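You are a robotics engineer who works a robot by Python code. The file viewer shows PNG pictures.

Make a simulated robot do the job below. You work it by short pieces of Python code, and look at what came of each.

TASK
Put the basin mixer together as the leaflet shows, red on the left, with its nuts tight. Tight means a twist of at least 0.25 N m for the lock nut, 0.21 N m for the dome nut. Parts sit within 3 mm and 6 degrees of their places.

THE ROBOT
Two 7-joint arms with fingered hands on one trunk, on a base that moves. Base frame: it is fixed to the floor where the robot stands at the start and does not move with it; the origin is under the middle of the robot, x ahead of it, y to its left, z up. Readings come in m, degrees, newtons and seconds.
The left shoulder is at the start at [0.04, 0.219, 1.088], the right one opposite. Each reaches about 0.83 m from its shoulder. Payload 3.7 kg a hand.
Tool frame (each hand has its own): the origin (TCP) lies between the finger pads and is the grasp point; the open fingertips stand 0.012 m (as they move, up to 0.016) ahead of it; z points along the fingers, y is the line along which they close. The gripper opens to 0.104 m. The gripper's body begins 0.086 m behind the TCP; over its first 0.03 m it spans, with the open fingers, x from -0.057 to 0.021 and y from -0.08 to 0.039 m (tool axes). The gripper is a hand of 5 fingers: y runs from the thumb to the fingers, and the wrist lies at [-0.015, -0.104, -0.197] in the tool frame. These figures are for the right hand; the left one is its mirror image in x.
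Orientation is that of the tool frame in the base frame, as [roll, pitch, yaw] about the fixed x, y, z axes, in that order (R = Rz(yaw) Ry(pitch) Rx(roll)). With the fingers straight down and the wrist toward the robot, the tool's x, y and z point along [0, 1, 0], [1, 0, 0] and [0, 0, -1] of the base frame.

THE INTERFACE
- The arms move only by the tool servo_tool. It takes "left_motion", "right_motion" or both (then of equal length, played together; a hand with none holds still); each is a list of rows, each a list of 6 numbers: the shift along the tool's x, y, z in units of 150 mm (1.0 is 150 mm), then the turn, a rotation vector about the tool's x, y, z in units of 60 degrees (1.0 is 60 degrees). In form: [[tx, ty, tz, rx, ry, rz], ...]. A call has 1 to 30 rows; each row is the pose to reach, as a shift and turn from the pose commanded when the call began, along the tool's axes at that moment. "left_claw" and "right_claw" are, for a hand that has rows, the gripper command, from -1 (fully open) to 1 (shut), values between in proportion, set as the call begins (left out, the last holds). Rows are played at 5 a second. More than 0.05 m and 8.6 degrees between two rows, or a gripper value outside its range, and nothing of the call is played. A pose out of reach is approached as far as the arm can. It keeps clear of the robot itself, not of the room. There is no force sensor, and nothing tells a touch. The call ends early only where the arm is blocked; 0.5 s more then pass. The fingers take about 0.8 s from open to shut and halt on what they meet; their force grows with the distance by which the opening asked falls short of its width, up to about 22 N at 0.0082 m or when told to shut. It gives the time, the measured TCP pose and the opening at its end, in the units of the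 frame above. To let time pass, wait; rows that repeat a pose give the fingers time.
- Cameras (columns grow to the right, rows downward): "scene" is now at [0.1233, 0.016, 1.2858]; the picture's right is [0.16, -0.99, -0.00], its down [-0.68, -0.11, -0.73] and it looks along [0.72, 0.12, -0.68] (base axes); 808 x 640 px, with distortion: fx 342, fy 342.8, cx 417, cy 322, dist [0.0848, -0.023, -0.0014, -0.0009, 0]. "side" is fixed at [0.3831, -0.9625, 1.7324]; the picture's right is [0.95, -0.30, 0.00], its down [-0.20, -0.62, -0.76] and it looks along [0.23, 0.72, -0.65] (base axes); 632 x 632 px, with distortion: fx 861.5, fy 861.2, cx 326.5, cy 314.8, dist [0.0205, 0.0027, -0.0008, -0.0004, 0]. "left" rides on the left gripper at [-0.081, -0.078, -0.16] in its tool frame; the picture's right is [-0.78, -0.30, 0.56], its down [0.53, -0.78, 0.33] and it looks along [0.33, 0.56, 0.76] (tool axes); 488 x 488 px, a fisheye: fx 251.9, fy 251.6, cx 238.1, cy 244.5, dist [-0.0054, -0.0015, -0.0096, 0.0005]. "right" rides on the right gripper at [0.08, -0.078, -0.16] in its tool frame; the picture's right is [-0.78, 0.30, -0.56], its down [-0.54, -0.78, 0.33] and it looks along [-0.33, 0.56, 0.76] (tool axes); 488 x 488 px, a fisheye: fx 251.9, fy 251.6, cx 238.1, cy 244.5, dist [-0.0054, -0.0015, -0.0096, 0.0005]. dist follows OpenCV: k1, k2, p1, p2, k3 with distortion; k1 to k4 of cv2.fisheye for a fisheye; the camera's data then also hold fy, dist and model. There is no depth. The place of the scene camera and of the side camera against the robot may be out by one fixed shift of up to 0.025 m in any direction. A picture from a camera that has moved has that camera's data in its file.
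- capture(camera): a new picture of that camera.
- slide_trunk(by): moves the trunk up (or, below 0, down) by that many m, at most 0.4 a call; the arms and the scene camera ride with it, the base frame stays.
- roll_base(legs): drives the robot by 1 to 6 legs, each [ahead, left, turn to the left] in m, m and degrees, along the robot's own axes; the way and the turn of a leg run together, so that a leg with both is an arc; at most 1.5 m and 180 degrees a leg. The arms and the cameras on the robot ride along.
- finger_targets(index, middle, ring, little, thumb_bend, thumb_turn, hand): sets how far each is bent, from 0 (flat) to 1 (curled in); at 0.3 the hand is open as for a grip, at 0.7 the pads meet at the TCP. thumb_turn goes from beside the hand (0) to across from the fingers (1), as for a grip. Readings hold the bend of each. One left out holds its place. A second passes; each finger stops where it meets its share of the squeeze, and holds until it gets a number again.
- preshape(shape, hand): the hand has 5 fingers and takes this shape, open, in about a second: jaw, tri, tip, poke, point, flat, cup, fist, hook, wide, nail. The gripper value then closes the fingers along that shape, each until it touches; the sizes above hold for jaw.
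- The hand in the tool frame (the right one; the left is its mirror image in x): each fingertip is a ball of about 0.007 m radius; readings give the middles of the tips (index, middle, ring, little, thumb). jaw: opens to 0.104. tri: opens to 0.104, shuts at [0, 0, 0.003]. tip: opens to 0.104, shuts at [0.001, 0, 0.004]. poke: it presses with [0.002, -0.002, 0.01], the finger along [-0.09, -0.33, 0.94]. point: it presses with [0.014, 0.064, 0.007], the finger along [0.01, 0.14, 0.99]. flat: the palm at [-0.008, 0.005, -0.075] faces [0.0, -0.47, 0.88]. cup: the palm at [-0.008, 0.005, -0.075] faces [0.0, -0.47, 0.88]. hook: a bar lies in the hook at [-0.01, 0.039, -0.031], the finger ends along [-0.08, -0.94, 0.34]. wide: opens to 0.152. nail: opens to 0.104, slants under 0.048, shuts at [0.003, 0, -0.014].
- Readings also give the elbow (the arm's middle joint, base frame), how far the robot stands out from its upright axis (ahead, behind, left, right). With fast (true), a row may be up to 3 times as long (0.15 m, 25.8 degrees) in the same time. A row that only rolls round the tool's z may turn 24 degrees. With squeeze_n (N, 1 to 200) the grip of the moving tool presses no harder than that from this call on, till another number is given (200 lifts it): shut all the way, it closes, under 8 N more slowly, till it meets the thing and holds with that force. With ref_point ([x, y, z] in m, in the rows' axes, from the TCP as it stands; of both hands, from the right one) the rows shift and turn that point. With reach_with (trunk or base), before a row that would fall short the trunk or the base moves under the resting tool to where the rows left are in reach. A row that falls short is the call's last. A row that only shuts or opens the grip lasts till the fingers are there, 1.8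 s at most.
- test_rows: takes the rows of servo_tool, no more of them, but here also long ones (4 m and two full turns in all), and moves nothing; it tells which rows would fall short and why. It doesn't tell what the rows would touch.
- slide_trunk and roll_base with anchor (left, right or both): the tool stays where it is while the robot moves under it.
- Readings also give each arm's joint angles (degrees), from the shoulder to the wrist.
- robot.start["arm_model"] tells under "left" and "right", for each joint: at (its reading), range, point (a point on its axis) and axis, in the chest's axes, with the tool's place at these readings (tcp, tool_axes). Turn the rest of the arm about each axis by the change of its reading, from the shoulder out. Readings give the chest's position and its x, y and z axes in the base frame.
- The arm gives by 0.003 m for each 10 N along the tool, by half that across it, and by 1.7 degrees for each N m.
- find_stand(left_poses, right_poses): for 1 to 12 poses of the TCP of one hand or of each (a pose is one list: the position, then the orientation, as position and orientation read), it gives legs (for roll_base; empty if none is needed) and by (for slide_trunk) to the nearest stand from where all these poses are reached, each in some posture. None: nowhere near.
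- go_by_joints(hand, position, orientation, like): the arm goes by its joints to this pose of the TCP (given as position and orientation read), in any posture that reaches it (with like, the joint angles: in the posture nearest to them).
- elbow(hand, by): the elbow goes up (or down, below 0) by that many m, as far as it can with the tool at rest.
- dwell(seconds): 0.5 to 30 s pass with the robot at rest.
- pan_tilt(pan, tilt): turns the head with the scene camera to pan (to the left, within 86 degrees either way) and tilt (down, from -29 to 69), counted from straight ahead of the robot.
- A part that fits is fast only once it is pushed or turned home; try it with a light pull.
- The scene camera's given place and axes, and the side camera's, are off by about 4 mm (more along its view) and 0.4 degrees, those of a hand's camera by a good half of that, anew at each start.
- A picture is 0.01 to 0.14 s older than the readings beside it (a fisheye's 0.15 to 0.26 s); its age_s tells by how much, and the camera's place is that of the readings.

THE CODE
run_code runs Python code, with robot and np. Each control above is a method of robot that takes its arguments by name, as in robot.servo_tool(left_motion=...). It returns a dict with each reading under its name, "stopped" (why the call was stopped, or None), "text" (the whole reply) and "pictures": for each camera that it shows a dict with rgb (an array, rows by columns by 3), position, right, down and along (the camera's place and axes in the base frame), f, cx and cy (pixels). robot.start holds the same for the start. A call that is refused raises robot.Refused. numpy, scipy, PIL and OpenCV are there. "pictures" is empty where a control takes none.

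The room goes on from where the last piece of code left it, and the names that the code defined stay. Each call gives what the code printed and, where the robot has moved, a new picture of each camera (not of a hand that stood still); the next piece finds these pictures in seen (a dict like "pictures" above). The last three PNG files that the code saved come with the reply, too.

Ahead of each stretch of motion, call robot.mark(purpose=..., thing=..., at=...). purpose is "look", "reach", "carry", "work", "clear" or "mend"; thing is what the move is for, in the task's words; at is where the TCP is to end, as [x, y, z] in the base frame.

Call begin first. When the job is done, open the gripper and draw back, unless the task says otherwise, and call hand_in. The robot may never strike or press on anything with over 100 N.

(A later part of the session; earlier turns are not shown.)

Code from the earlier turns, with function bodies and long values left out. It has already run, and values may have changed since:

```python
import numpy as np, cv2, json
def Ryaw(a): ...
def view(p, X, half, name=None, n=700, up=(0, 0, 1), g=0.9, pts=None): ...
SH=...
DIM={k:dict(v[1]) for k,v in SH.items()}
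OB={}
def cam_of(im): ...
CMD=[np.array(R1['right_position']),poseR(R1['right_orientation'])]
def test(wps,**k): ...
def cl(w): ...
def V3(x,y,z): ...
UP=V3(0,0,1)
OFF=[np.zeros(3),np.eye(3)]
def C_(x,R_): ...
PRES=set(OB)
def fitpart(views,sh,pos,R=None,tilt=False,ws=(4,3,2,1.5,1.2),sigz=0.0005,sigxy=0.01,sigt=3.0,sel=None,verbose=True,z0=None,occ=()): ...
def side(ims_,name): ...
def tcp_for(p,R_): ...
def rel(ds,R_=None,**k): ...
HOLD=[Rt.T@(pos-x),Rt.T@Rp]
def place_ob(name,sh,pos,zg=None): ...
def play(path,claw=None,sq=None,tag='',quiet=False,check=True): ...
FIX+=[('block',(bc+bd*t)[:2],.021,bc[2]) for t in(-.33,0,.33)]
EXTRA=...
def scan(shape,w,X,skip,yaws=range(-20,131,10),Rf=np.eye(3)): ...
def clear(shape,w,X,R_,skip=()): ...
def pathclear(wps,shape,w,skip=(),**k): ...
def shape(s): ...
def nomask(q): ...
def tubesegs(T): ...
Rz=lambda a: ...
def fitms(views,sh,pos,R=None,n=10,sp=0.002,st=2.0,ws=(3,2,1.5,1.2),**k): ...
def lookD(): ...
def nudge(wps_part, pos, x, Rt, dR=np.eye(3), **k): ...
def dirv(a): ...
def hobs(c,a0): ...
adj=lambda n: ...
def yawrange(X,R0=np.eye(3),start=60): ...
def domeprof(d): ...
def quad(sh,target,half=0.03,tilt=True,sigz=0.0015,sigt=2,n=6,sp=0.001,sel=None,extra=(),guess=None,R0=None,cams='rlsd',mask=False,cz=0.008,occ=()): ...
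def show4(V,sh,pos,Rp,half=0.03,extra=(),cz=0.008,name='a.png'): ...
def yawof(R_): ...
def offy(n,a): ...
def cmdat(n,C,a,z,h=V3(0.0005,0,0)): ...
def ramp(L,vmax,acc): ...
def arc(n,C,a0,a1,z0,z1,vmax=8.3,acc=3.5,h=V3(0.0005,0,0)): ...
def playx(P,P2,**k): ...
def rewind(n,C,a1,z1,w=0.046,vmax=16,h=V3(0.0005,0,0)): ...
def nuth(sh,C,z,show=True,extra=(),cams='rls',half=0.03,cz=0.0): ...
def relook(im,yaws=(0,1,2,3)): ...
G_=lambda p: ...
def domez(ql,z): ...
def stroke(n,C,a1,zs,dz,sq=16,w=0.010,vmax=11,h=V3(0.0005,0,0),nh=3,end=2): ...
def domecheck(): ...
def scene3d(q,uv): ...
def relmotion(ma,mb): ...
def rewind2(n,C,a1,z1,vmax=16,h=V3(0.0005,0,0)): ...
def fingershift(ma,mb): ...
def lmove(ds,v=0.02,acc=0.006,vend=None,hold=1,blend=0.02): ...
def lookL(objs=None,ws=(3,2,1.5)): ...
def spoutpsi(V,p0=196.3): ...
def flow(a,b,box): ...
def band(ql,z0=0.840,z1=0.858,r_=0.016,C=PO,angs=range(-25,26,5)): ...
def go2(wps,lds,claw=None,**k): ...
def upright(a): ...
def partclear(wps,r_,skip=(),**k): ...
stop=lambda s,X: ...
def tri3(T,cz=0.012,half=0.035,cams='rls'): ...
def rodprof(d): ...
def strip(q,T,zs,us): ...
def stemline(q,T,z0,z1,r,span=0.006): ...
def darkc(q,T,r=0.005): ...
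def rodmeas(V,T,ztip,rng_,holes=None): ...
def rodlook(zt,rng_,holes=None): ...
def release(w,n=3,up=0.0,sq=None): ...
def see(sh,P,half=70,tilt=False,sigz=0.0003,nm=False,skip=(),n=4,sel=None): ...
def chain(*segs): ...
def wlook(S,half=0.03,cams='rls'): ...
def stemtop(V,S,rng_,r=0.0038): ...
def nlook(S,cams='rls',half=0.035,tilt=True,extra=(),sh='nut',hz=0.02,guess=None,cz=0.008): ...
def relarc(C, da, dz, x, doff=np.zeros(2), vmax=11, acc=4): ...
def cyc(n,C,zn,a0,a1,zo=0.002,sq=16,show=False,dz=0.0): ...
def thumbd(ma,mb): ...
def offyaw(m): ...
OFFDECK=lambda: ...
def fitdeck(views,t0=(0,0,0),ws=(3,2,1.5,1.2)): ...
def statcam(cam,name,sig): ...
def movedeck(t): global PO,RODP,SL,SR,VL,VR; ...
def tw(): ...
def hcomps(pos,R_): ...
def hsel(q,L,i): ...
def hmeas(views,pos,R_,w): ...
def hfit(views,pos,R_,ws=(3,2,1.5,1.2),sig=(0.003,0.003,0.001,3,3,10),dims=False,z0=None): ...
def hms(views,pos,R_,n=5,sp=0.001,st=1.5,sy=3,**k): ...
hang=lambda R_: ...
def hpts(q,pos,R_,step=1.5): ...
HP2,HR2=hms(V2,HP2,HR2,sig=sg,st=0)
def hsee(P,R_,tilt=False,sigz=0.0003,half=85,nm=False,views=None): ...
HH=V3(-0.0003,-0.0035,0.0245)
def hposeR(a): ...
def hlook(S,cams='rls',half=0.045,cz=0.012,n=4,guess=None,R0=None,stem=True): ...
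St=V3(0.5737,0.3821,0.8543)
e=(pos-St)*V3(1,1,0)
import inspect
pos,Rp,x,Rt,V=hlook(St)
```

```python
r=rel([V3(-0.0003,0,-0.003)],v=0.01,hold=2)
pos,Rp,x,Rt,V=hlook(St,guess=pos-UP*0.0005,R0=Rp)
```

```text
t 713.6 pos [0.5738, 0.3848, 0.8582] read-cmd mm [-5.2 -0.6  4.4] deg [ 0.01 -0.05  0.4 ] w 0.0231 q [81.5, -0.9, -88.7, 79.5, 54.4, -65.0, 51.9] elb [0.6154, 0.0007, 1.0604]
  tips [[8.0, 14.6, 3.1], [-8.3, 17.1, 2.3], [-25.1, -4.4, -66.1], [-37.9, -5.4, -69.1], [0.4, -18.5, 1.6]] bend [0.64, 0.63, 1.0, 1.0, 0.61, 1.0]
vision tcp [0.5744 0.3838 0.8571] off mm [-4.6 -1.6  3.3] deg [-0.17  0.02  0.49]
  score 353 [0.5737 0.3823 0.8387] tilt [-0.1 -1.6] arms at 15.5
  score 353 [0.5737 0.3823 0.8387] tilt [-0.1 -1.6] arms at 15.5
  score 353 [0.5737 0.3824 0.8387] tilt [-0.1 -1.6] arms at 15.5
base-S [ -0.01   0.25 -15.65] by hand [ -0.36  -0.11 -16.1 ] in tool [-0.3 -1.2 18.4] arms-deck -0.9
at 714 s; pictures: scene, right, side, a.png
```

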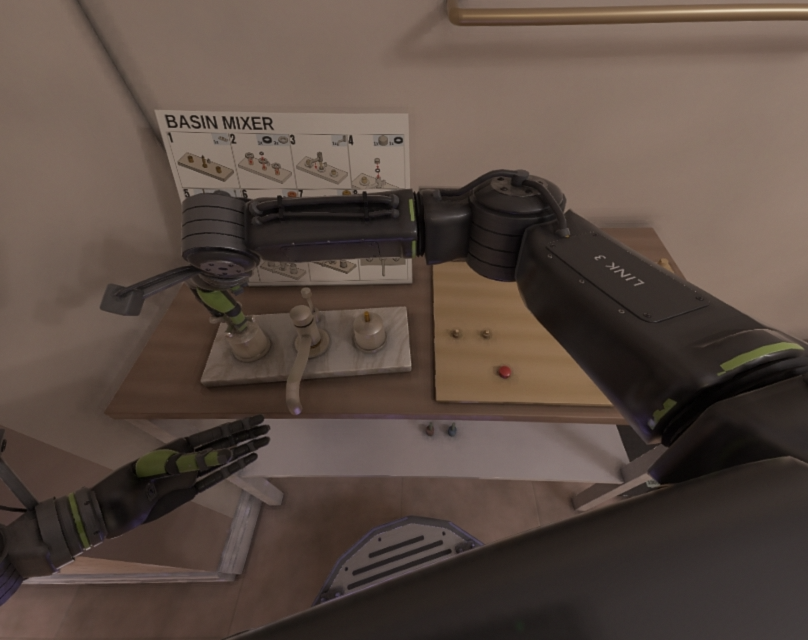

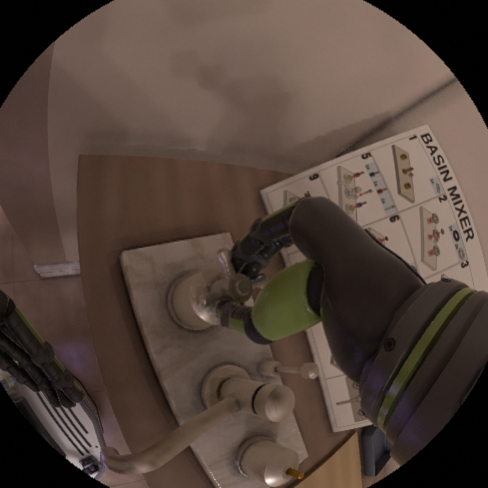

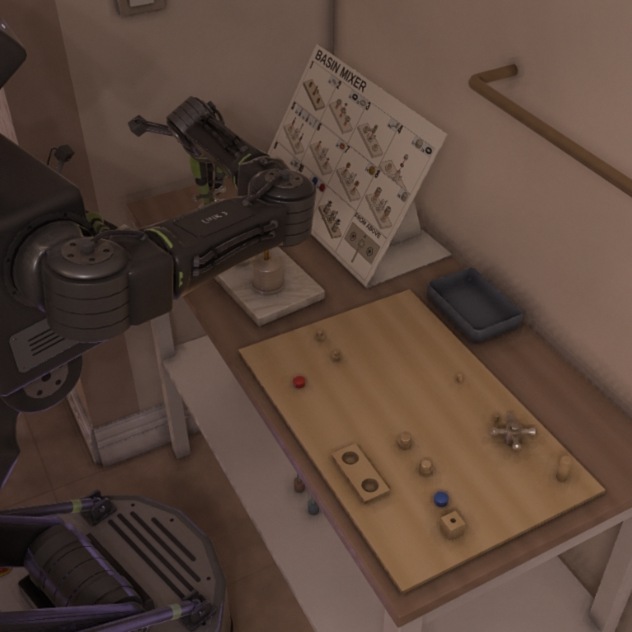

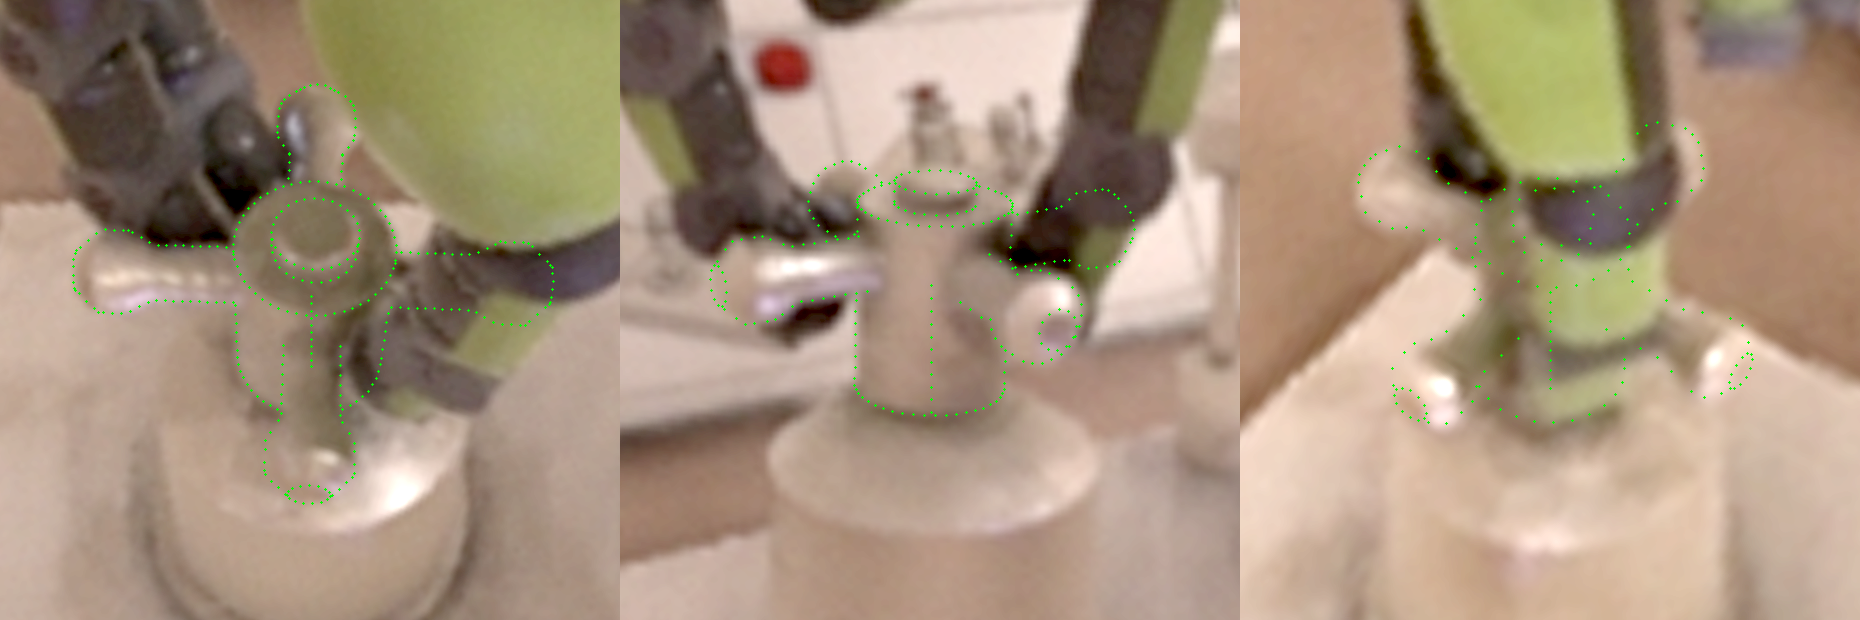

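```python
HL=(pos.copy(),Rp.copy())
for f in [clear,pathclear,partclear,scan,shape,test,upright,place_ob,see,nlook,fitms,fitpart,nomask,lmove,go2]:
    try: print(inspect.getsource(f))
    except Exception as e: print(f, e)
print(HP2,hang(HR2),HH); print(EXTRA); print(FIX); print(PRES); print({k:OB[k] for k in OB}); print(DIM['cap'],SH)
```

```text
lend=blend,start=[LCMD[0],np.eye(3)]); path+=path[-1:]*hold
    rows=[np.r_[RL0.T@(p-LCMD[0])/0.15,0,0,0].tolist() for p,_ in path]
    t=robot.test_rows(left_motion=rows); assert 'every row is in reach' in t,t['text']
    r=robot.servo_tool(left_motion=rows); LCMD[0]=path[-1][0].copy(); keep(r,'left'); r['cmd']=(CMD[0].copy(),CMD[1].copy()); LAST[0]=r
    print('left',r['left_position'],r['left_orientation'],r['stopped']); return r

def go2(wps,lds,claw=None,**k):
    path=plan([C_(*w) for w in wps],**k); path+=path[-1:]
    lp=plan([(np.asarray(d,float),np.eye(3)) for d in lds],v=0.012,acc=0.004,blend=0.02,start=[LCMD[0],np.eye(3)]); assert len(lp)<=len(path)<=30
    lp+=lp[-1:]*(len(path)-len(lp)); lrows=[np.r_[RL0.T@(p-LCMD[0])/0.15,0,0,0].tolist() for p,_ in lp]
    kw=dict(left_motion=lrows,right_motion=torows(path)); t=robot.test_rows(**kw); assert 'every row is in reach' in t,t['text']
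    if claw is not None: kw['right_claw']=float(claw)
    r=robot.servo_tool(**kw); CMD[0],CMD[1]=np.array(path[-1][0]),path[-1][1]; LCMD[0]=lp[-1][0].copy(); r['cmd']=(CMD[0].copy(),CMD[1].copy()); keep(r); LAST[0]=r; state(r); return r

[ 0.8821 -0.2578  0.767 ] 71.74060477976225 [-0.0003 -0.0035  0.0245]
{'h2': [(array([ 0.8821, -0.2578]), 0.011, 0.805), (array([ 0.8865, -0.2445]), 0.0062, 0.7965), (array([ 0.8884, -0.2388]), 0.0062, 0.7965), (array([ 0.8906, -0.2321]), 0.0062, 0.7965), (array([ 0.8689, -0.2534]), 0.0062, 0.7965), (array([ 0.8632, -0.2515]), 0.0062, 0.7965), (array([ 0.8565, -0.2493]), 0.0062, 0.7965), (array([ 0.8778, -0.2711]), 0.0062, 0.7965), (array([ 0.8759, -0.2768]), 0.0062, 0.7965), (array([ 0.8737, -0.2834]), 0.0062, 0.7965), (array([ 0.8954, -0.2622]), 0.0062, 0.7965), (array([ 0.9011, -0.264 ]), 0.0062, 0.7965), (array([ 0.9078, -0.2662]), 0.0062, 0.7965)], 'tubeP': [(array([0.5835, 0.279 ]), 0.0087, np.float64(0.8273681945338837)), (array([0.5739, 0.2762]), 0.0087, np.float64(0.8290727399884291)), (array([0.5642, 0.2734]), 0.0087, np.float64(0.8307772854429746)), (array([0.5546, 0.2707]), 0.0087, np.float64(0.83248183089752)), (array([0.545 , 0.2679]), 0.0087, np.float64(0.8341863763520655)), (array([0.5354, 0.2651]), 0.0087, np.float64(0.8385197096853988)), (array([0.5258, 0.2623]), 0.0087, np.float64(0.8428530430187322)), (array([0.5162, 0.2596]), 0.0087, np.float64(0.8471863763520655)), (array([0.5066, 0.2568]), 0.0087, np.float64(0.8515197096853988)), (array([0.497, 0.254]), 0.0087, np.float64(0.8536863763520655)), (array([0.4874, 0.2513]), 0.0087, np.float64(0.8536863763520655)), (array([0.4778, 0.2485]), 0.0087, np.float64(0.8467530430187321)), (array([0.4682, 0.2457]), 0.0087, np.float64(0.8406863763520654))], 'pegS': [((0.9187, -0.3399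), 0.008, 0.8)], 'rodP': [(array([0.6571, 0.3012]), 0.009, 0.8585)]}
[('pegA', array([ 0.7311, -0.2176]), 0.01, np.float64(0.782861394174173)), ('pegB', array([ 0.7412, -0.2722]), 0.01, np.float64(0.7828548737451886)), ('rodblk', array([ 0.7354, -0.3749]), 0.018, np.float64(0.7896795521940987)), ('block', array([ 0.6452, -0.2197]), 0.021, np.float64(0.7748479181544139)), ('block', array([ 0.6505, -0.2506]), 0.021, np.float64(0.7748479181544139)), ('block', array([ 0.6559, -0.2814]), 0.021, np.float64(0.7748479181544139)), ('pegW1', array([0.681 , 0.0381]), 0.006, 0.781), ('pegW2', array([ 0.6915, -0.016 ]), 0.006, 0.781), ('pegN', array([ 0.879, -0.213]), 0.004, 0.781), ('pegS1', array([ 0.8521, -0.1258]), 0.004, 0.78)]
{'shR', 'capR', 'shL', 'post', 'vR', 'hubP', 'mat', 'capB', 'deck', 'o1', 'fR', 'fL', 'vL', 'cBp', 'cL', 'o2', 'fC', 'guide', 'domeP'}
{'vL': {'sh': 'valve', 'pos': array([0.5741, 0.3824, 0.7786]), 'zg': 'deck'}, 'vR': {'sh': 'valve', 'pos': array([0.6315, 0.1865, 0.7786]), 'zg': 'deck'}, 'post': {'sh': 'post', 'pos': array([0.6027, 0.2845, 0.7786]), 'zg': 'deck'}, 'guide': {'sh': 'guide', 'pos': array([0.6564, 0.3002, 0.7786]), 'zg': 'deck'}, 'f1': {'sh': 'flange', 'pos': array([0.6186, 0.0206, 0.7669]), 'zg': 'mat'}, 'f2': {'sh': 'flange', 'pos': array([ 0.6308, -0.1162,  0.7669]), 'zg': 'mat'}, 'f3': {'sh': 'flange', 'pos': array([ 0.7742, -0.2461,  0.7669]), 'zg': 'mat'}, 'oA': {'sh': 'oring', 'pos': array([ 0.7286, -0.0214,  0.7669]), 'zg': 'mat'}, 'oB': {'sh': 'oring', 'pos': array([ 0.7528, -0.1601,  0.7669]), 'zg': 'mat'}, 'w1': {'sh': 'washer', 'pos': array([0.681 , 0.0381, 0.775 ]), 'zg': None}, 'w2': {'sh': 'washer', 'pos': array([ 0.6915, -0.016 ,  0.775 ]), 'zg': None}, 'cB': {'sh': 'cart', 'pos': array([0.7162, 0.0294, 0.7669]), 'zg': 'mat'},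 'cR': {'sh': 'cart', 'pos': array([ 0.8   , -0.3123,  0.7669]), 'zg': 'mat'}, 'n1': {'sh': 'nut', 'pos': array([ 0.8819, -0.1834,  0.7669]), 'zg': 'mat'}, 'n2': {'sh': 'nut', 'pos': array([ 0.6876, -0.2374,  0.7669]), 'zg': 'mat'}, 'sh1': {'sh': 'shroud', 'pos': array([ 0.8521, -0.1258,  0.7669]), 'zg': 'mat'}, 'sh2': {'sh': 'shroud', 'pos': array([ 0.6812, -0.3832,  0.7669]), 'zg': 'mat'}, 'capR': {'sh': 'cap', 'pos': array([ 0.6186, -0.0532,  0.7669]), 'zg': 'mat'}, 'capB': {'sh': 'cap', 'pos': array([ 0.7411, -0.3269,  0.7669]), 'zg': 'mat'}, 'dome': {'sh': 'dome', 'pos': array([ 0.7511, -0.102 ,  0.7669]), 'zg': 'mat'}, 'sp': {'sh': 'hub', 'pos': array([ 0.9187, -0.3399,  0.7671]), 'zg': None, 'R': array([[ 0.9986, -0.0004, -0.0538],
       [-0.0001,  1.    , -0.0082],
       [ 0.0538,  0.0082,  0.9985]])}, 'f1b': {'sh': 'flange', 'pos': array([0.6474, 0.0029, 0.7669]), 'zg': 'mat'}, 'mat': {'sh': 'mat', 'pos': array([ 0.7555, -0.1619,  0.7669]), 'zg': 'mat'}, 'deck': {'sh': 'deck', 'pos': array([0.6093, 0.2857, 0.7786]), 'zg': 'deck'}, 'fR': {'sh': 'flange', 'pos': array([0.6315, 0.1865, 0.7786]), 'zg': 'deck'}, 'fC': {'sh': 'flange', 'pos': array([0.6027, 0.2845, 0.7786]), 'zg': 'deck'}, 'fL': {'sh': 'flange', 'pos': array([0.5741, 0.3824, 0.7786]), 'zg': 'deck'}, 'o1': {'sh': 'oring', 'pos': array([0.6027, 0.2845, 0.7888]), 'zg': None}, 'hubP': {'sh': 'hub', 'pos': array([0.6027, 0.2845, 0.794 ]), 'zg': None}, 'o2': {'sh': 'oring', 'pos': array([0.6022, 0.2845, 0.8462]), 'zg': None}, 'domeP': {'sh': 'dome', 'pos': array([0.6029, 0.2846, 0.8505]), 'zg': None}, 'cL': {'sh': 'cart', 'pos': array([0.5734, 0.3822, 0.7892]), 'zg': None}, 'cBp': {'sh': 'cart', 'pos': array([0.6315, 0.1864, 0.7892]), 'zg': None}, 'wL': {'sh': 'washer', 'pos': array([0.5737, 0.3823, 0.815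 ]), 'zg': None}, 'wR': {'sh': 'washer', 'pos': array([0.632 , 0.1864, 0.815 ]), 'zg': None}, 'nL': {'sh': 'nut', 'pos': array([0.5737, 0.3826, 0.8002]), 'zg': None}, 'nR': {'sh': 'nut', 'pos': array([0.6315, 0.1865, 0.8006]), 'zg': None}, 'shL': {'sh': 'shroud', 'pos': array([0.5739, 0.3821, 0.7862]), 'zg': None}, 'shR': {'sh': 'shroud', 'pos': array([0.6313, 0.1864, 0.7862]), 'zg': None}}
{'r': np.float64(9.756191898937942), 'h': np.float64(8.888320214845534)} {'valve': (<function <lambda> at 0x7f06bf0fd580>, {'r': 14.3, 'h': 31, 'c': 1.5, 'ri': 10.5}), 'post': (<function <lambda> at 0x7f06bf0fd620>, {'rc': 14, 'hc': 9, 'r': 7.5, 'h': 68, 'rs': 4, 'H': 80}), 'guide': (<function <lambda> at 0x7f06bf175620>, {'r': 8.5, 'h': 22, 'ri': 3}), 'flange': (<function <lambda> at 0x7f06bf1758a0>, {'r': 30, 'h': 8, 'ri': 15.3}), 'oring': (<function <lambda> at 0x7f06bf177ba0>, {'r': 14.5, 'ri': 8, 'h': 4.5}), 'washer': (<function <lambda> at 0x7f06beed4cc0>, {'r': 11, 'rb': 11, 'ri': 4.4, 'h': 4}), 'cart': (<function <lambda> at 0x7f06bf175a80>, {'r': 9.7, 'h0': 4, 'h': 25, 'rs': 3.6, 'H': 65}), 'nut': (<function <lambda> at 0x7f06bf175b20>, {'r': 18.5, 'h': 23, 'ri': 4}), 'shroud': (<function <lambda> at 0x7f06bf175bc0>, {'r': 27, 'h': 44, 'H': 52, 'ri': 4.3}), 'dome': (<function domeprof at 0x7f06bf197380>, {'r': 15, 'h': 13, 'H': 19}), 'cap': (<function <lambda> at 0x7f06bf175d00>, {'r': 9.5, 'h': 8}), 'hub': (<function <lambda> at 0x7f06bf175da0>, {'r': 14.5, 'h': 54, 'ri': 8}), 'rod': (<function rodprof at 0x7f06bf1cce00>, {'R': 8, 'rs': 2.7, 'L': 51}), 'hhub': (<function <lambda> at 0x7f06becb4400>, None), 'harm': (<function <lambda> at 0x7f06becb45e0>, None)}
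at 714 s; pictures: none, as the robot has not moved
```

```python
def hobs2(c,a0):
    z=c[2]; return [(c[:2].copy(),0.011,z+0.0315)]+[((c+dirv(a0+90*k)*r_)[:2],0.0062,z+0.0275) for k in range(4) for r_ in(0.014,0.02,0.027)]
Rg=Ryaw(hang(HR2)-45); X0=HP2-Rg@HH
print(X0,clear('tri',0.046,X0,Rg,skip=('mat',)),clear('tri',0.046,X0,Rg,skip=('mat','h2')),clear('tri',0.063,X0+UP*0.022,Rg))
x0,R0_=x.copy(),Rt.copy()
wps=[(V3(x0[0],x0[1],0.925),R0_),(V3(0.80,-0.08,0.915),Ryaw(35)),(X0+UP*0.06,Rg),(X0+UP*0.022,Rg)]
EXTRA['hL']=hobs2(HL[0],hang(HL[1]))
pathclear(wps,'tri',0.05,skip=('hL',)); 
OFFs=[OFF[0].copy(),OFF[1].copy()]
t=test([C_(*w) for w in wps])
```

```text
[ 0.8851 -0.2559  0.7915] (4.7, 'h2') (26.0, 'pegN') (15.2, 'h2')
path clearance (10.9, 'h2') at [ 0.8898 -0.2543  0.8102] 101 102
23 rows: every row is in reach
right fingertips at the last pose, as now bent (base frame): [[0.899, -0.239, 0.809], [0.908, -0.253, 0.809], [0.897, -0.278, 0.878], [0.9, -0.289, 0.882], [0.872, -0.262, 0.81]]
at 714 s; pictures: scene, side
```

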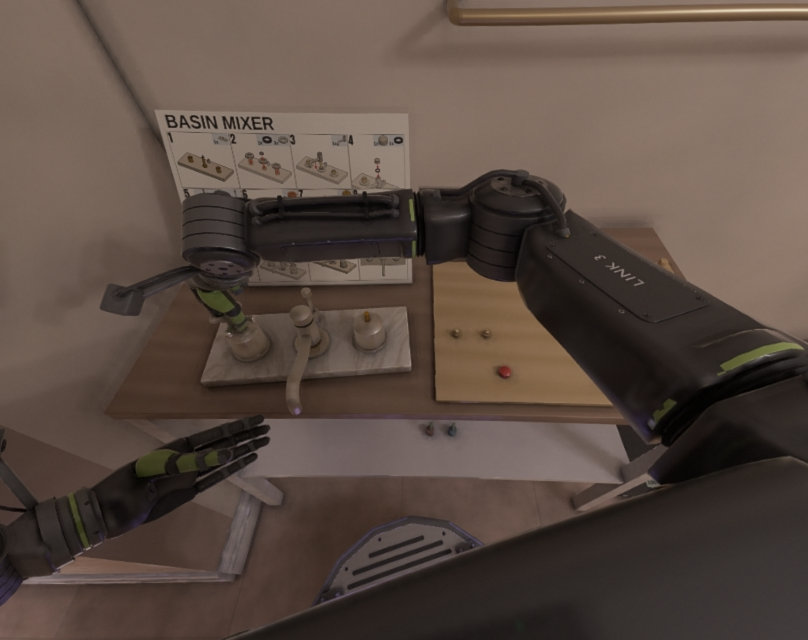

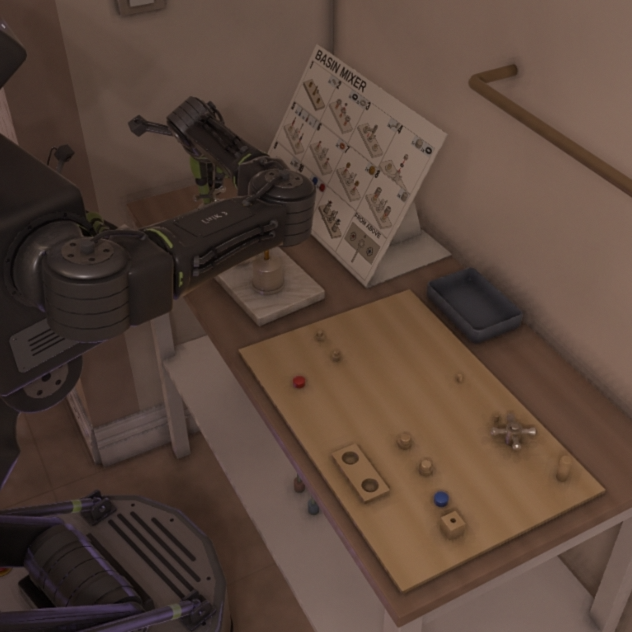

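```python
robot.mark(purpose='clear',thing='left cross handle',at=[float(x0[0]),float(x0[1]),0.925])
release(0.046,n=3)
robot.mark(purpose='reach',thing='right cross handle',at=[float(v) for v in X0])
w1=[(CMD[0]+UP*0.035,CMD[1])]
w2=[(CMD[0]+UP*0.07,CMD[1])]
OFF[0]=V3(-0.0015,0.0,0.0015)
w2+=[C_(*w) for w in wps[1:]]
P=chain((w1,dict(v=0.02,acc=0.008,vend=0.02)),(w2,dict(v=0.04,acc=0.016,vend=0.012)))
r=play(P+P[-1:]*2)
pos,Rp,x,Rt,h,m=hsee(HP2,HR2)
```

```text
t 721.7 pos [0.885, -0.256, 0.8144] read-cmd mm [-1.6 -0.1  2.4] deg [ 0.45 -0.12  0.45] w 0.0471 q [63.0, 83.3, -77.6, 81.7, 90.9, -37.9, -2.3] elb [0.5309, -0.4208, 1.0862]
  tips [[9.5, 30.5, 4.0], [-7.8, 29.8, 3.4], [-24.9, -6.6, -55.1], [-36.9, -8.4, -61.3], [0.2, -30.9, 2.9]] bend [0.53, 0.53, 0.95, 0.97, 0.51, 1.0]
vision tcp [ 0.8883 -0.2569  0.8139] off mm [ 1.6 -1.   1.8] deg [ 0.31 -0.21  0.52]
  score 147 [ 0.8824 -0.2576  0.767 ] tilt [ 0. -0.] arms at 72.0
  score 147 [ 0.8824 -0.2576  0.767 ] tilt [ 0. -0.] arms at 72.1
  score 147 [ 0.8824 -0.2576  0.767 ] tilt [ 0. -0.] arms at 72.0
in tool [ 1.7 -5.9 46.8] diag-yaw 0.3
at 722 s; pictures: scene, right, side, a.png
```

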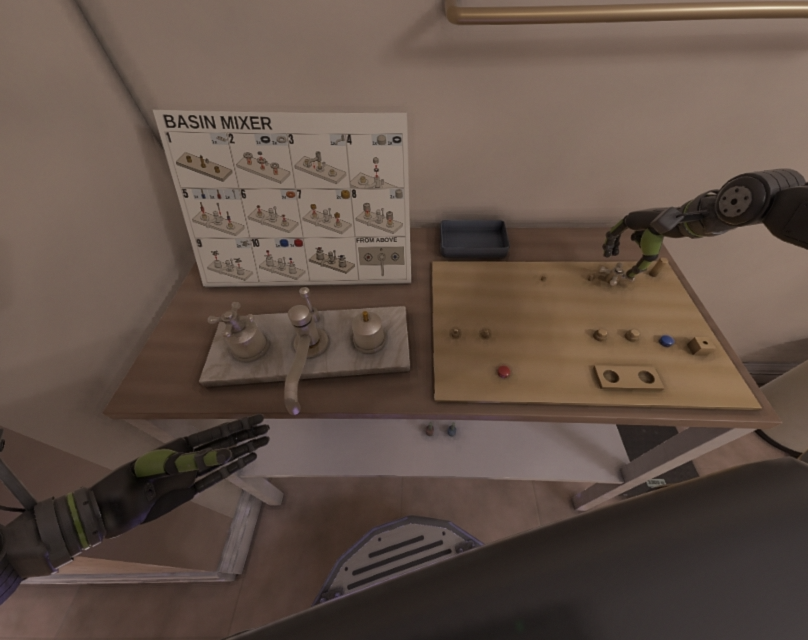

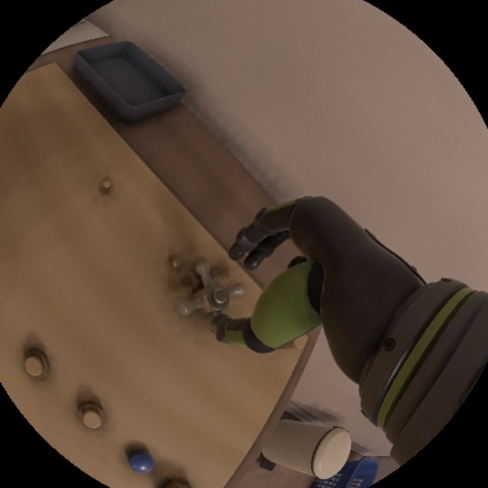

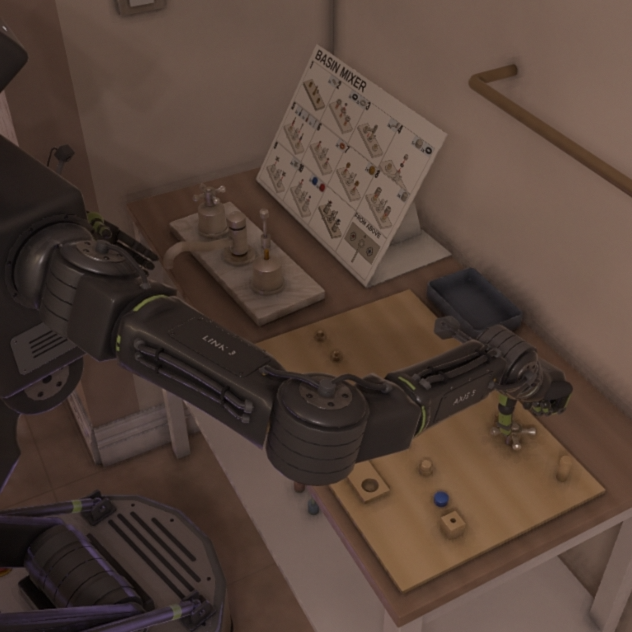

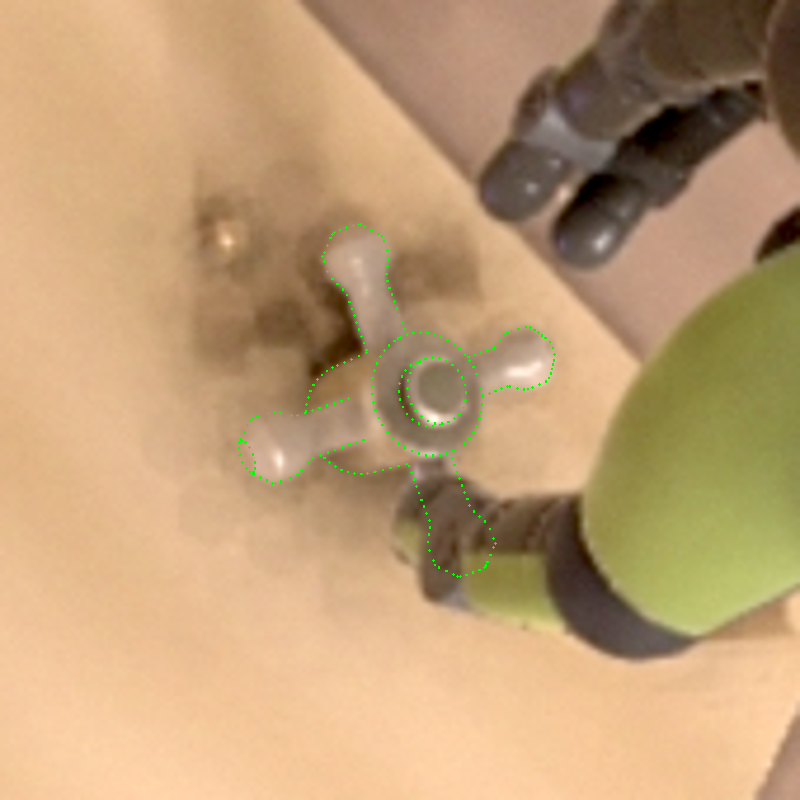

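```python
HP2,HR2=pos.copy(),Rp.copy()
d=(pos-Rt@HH)-x; print(d)
dxy=V3(d[0],d[1],0)*0.85
r=rel([dxy+UP*d[2]*0.35,dxy+UP*d[2]],v=0.02,acc=0.008,blend=0.005,hold=2)
pos,Rp,x,Rt,h,m=hsee(HP2,HR2)
```

```text
[-0.003   0.0009 -0.0223]
t 722.8 pos [0.8834, -0.2536, 0.7912] read-cmd mm [-0.7  1.5  1.5] deg [ 0.45 -0.12  0.45] w 0.0471 q [60.6, 82.3, -78.7, 81.0, 90.7, -34.5, -2.0] elb [0.5376, -0.4172, 1.0791]
  tips [[9.5, 30.5, 4.0], [-7.8, 29.8, 3.4], [-24.9, -6.6, -55.1], [-36.9, -8.4, -61.3], [0.2, -30.9, 2.9]] bend [0.53, 0.53, 0.95, 0.97, 0.51, 1.0]
vision tcp [ 0.8855 -0.2541  0.7904] off mm [1.4 1.  0.7] deg [ 0.35 -0.16  0.55]
  score 170 [ 0.8823 -0.2577  0.767 ] tilt [ 0. -0.] arms at 71.9
  score 170 [ 0.8823 -0.2577  0.767 ] tilt [ 0. -0.] arms at 71.9
  score 170 [ 0.8823 -0.2577  0.767 ] tilt [ 0. -0.] arms at 71.9
in tool [-1.9 -4.6 23.4] diag-yaw 0.1
at 723 s; pictures: scene, right, side, a.png
```

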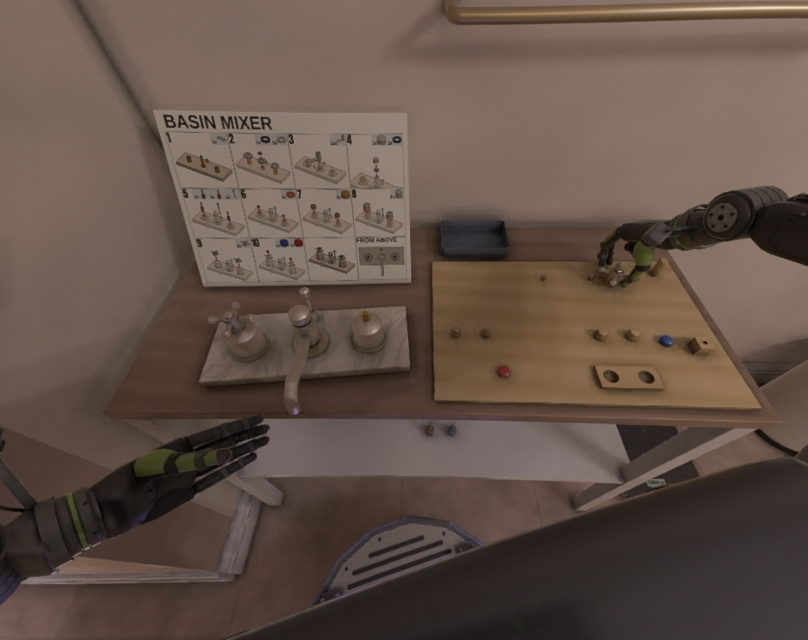

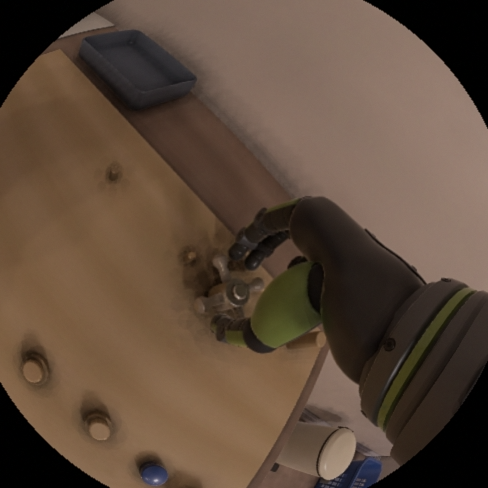

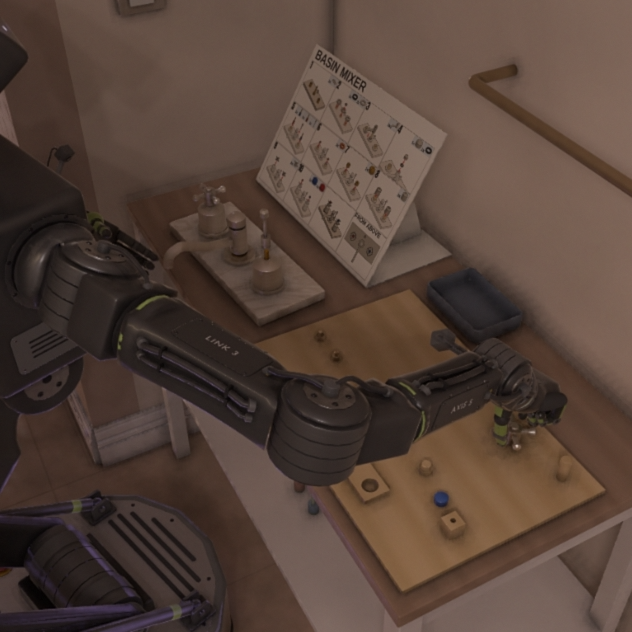

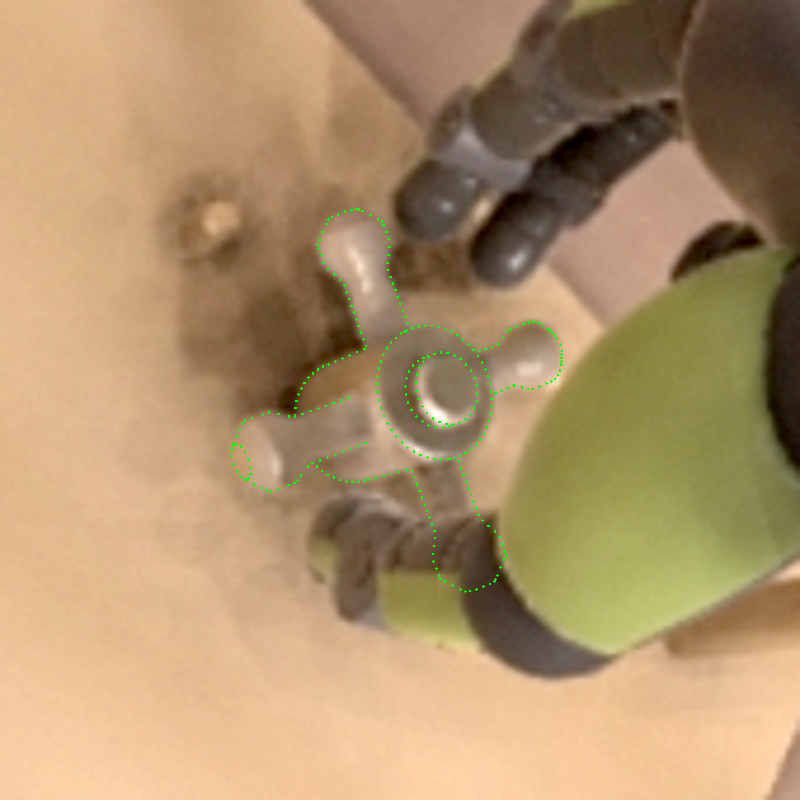

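```python
d=(pos-Rt@HH)-x; print(d)
p1=CMD[0]+d*V3(1,1.1,0.8)
r=play([(p1,CMD[1])]*7,claw=cl(0.016),sq=7)
pos,Rp,x,Rt,h,m=hsee(pos,Rp,tilt=True,nm=True,sigz=0.0006)
```

```text
[-0.0003 -0.002   0.0011]
t 724.8 pos [0.8842, -0.2572, 0.7934] read-cmd mm [0.4 0.1 2.8] deg [ 0.5  -0.21  0.45] w 0.0239 q [60.6, 82.6, -78.6, 81.0, 91.2, -34.5, -2.5] elb [0.5375, -0.4203, 1.0822]
  tips [[8.6, 17.8, 4.1], [-9.2, 17.4, 2.7], [-24.8, -5.4, -64.5], [-37.0, -5.7, -69.7], [0.5, -19.4, 1.6]] bend [0.61, 0.62, 1.0, 1.0, 0.61, 1.0]
vision tcp [ 0.8855 -0.256   0.7923] off mm [1.7 1.3 1.7] deg [ 0.37 -0.31  0.49]
  score 163 [ 0.8837 -0.258   0.767 ] tilt [1.9 0.7] arms at 71.5
  score 163 [ 0.8837 -0.2581  0.767 ] tilt [1.9 0.8] arms at 71.4
  score 163 [ 0.8837 -0.2581  0.7669] tilt [1.8 0.7] arms at 71.5
in tool [-1.1 -2.8 25.3] diag-yaw -0.3
at 725 s; pictures: scene, right, side, a.png
```

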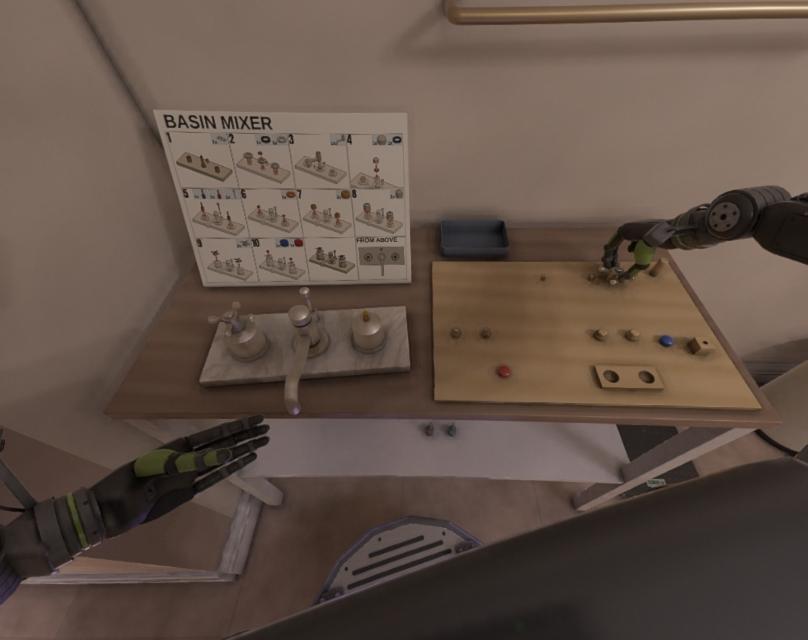

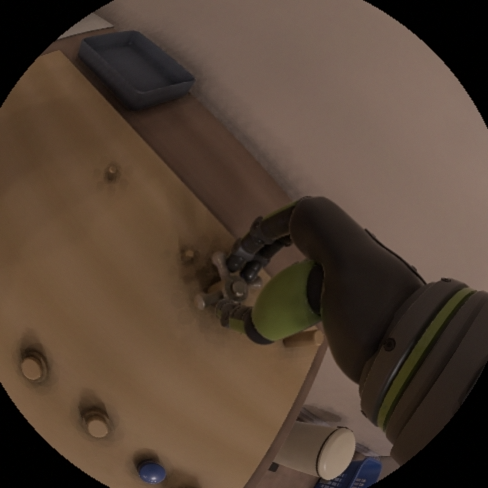

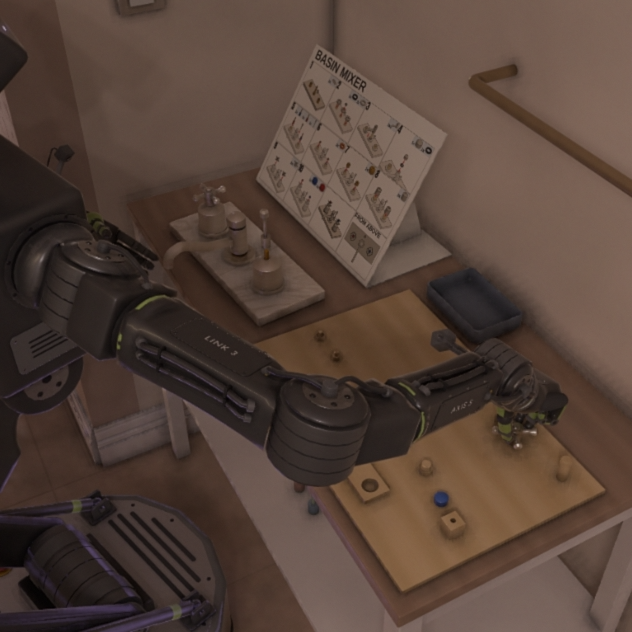

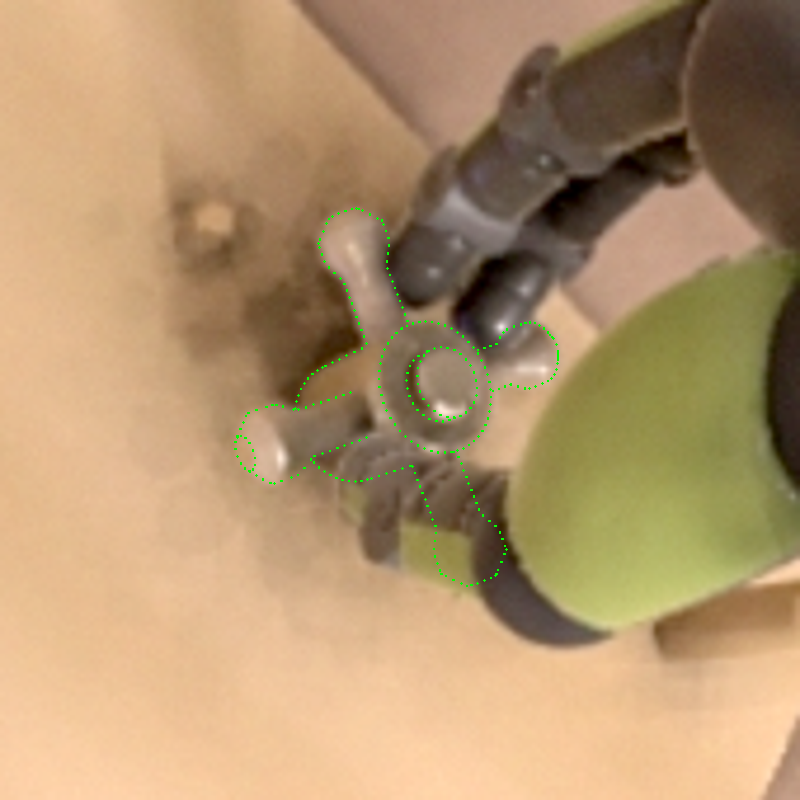

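```python
HOLD[0]=h.copy(); HOLD[1]=Rt.T@Rp; EXTRA.pop('h2',None)
St=V3(0.6316,0.1867,0.8543)
w1=[(CMD[0]+UP*0.022,CMD[1])]
c1=(CMD[0]+UP*0.07,CMD[1])
OFF[0]=V3(-0.0033,-0.001,0.0016)
Rh=hposeR(62); Xh=tcp_for(St+UP*0.006,Rh); print(Xh,yawof(Rh))
wps=[(V3(0.69,0.10,0.925),Rh),(Xh+UP*0.03,Rh),(Xh,Rh)]
print(clear('tri',0.024,Xh-UP*0.024,Rh,skip=('shR','cBp')),clear('tri',0.046,Xh-UP*0.024,Rh,skip=('shR','cBp')))
pathclear([(c1[0]+OFF[0],c1[1])]+wps,'tri',0.024); partclear([(c1[0]+OFF[0],c1[1])]+wps,0.033,skip=('mat','pegN','cBp','shR'))
robot.mark(purpose='carry',thing='right cross handle',at=[float(v) for v in Xh-UP*0.0216])
P=chain((w1,dict(v=0.012,acc=0.006,vend=0.015)),([c1]+[C_(*w) for w in wps],dict(v=0.04,acc=0.014,vend=0.01)))
r=play(P+P[-1:]*2)
pos,Rp,x,Rt,V=hlook(St)
```

```text
[0.6314 0.1887 0.8857] 61.683858459598085
(40.0, 'vR') (41.4, 'vR')
path clearance (22.0, 'cBp') at [0.6347 0.1897 0.8841] 75 76
part clearance (10.3, 'pegN')
t 730.4 pos [0.6338, 0.1894, 0.8874] read-cmd mm [-0.9 -0.3  3.3] deg [-0.08 -0.06  0.21] w 0.0165 q [75.1, 36.5, -78.0, 117.5, 52.7, -70.4, 47.9] elb [0.6544, -0.2016, 1.0434]
  tips [[10.0, 15.5, 4.3], [-8.6, 14.8, 3.7], [-25.2, -7.1, -56.5], [-36.3, -8.0, -61.7], [0.0, -16.2, 3.5]] bend [0.64, 0.64, 0.95, 0.96, 0.64, 1.0]
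vision tcp [0.6311 0.1891 0.8868] off mm [-3.7 -0.6  2.7] deg [0.08 0.06 0.33]
  score 122 [0.6299 0.1858 0.8615] tilt [0.6 2.8] arms at 22.9
  score 118 [0.6312 0.189  0.8622] tilt [ 3.  -1.7] arms at 15.3
  score 112 [0.6313 0.1863 0.8619] tilt [-3.3  1.5] arms at 17.7
base-S [-1.66 -0.95  7.17] by hand [-0.55  0.26  7.12] in tool [-0.7 -4.4 25.2] arms-deck 6.5
at 730 s; pictures: scene, right, side, a.png
```

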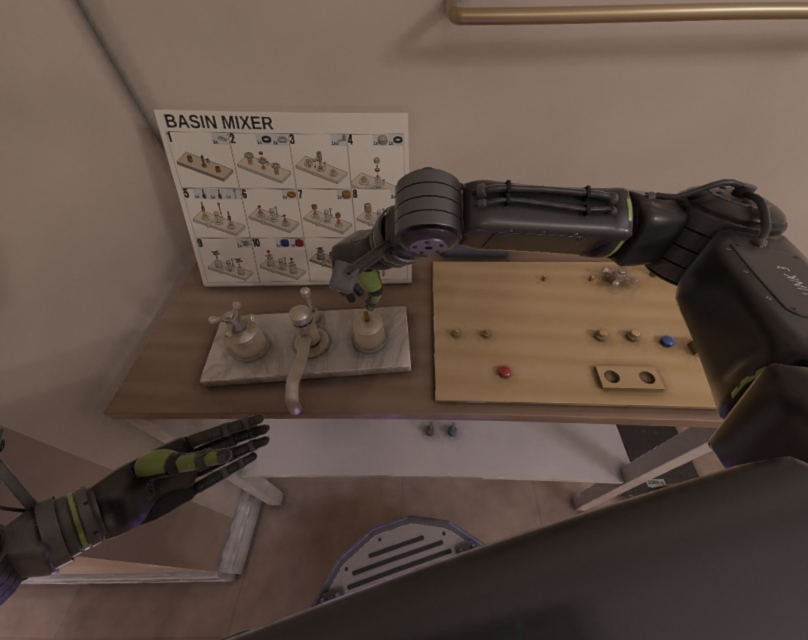

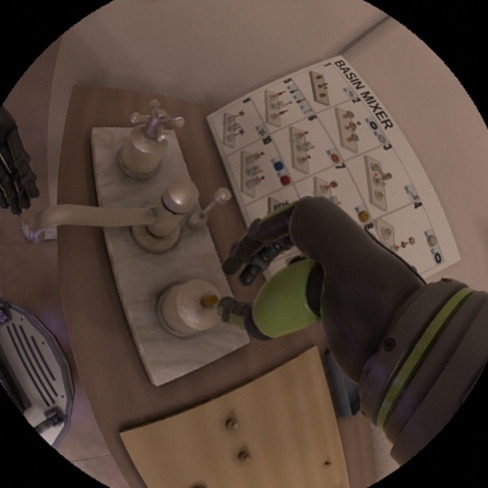

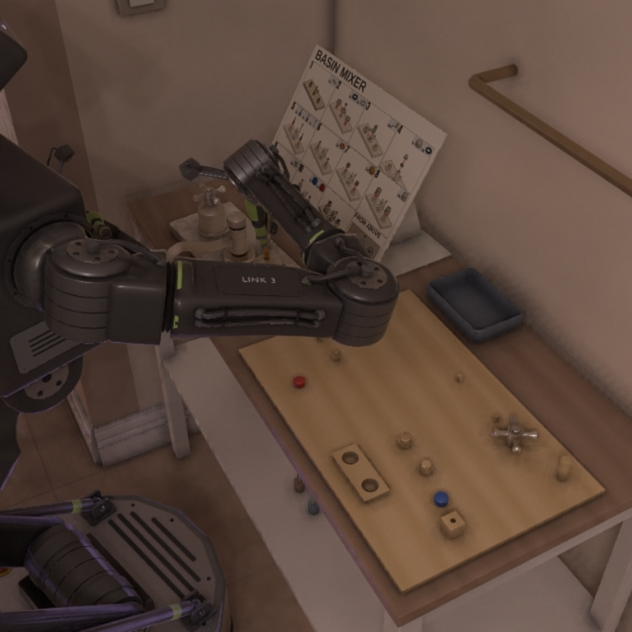

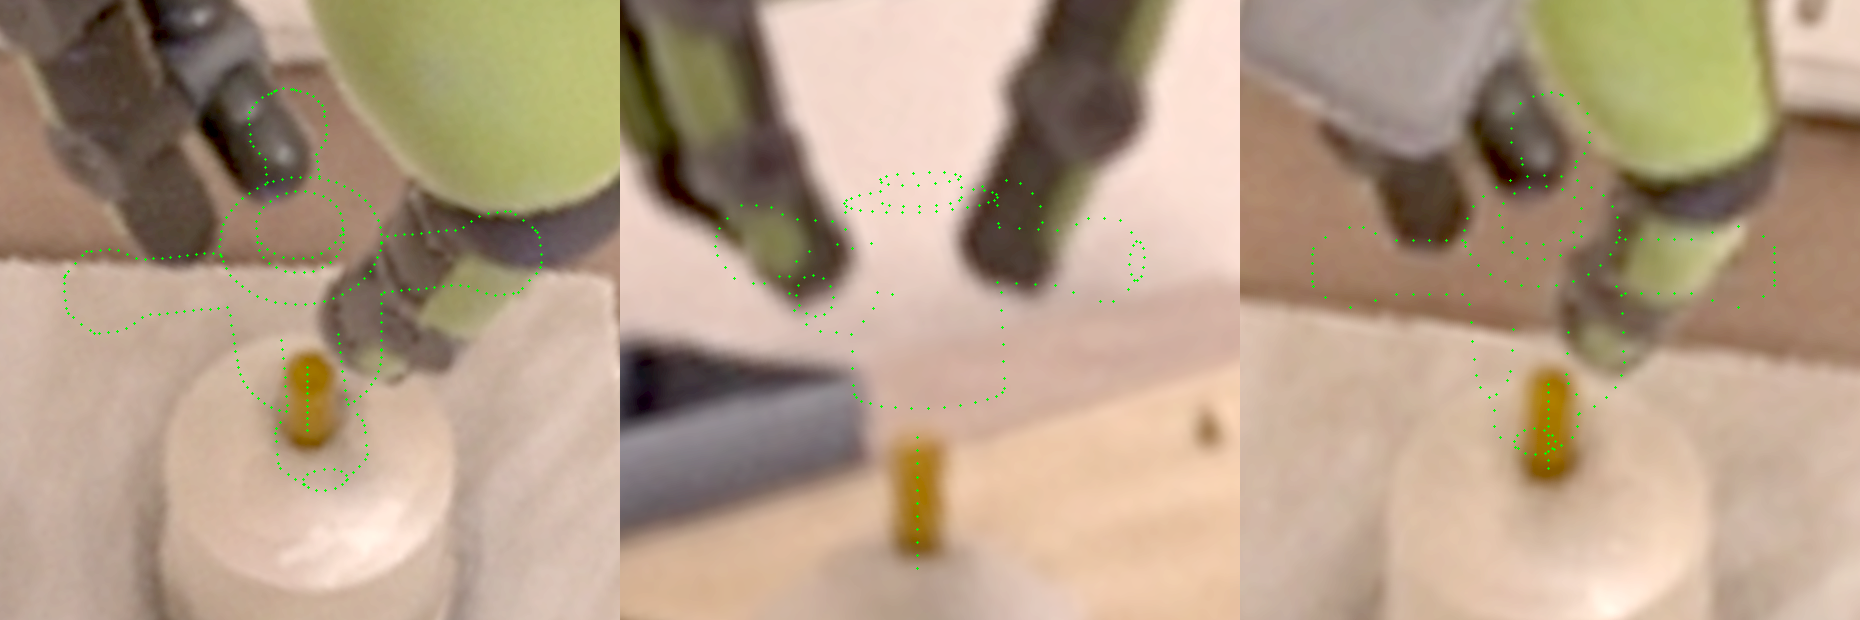

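```python
VS=V['s']; VD=cam_of(lookD())
pos,Rp=hms([nomask(VS),nomask(VD)],HP2+V3(0.002,-0.002,0),HR2,n=14,sp=0.003,st=2,sy=8,sig=(0.006,0.006,0.001,5,5,20),ws=(4,3,2,1.5,1.2))
print(pos-HP2,hang(Rp))
side([view(q,pos+UP*0.015,0.06,None,700,g=0.7,pts=hpts(q,pos,Rp)) for q in (VS,VD)],'a.png')
side([view(q,pos+UP*0.015,0.06,None,700,g=0.7) for q in (VS,VD)],'b.png')
```

```text
  score 175 [ 0.882  -0.2623  0.7666] tilt [ 0.4 -0.5] arms at 68.1
  score 174 [ 0.882  -0.2622  0.7667] tilt [ 0.2 -0.8] arms at 68.1
  score 174 [ 0.882  -0.2622  0.7666] tilt [ 0.3 -0.5] arms at 68.3
[-0.0004 -0.0047 -0.0004] 68.12988145355943
at 730 s; pictures: a.png, b.png
```

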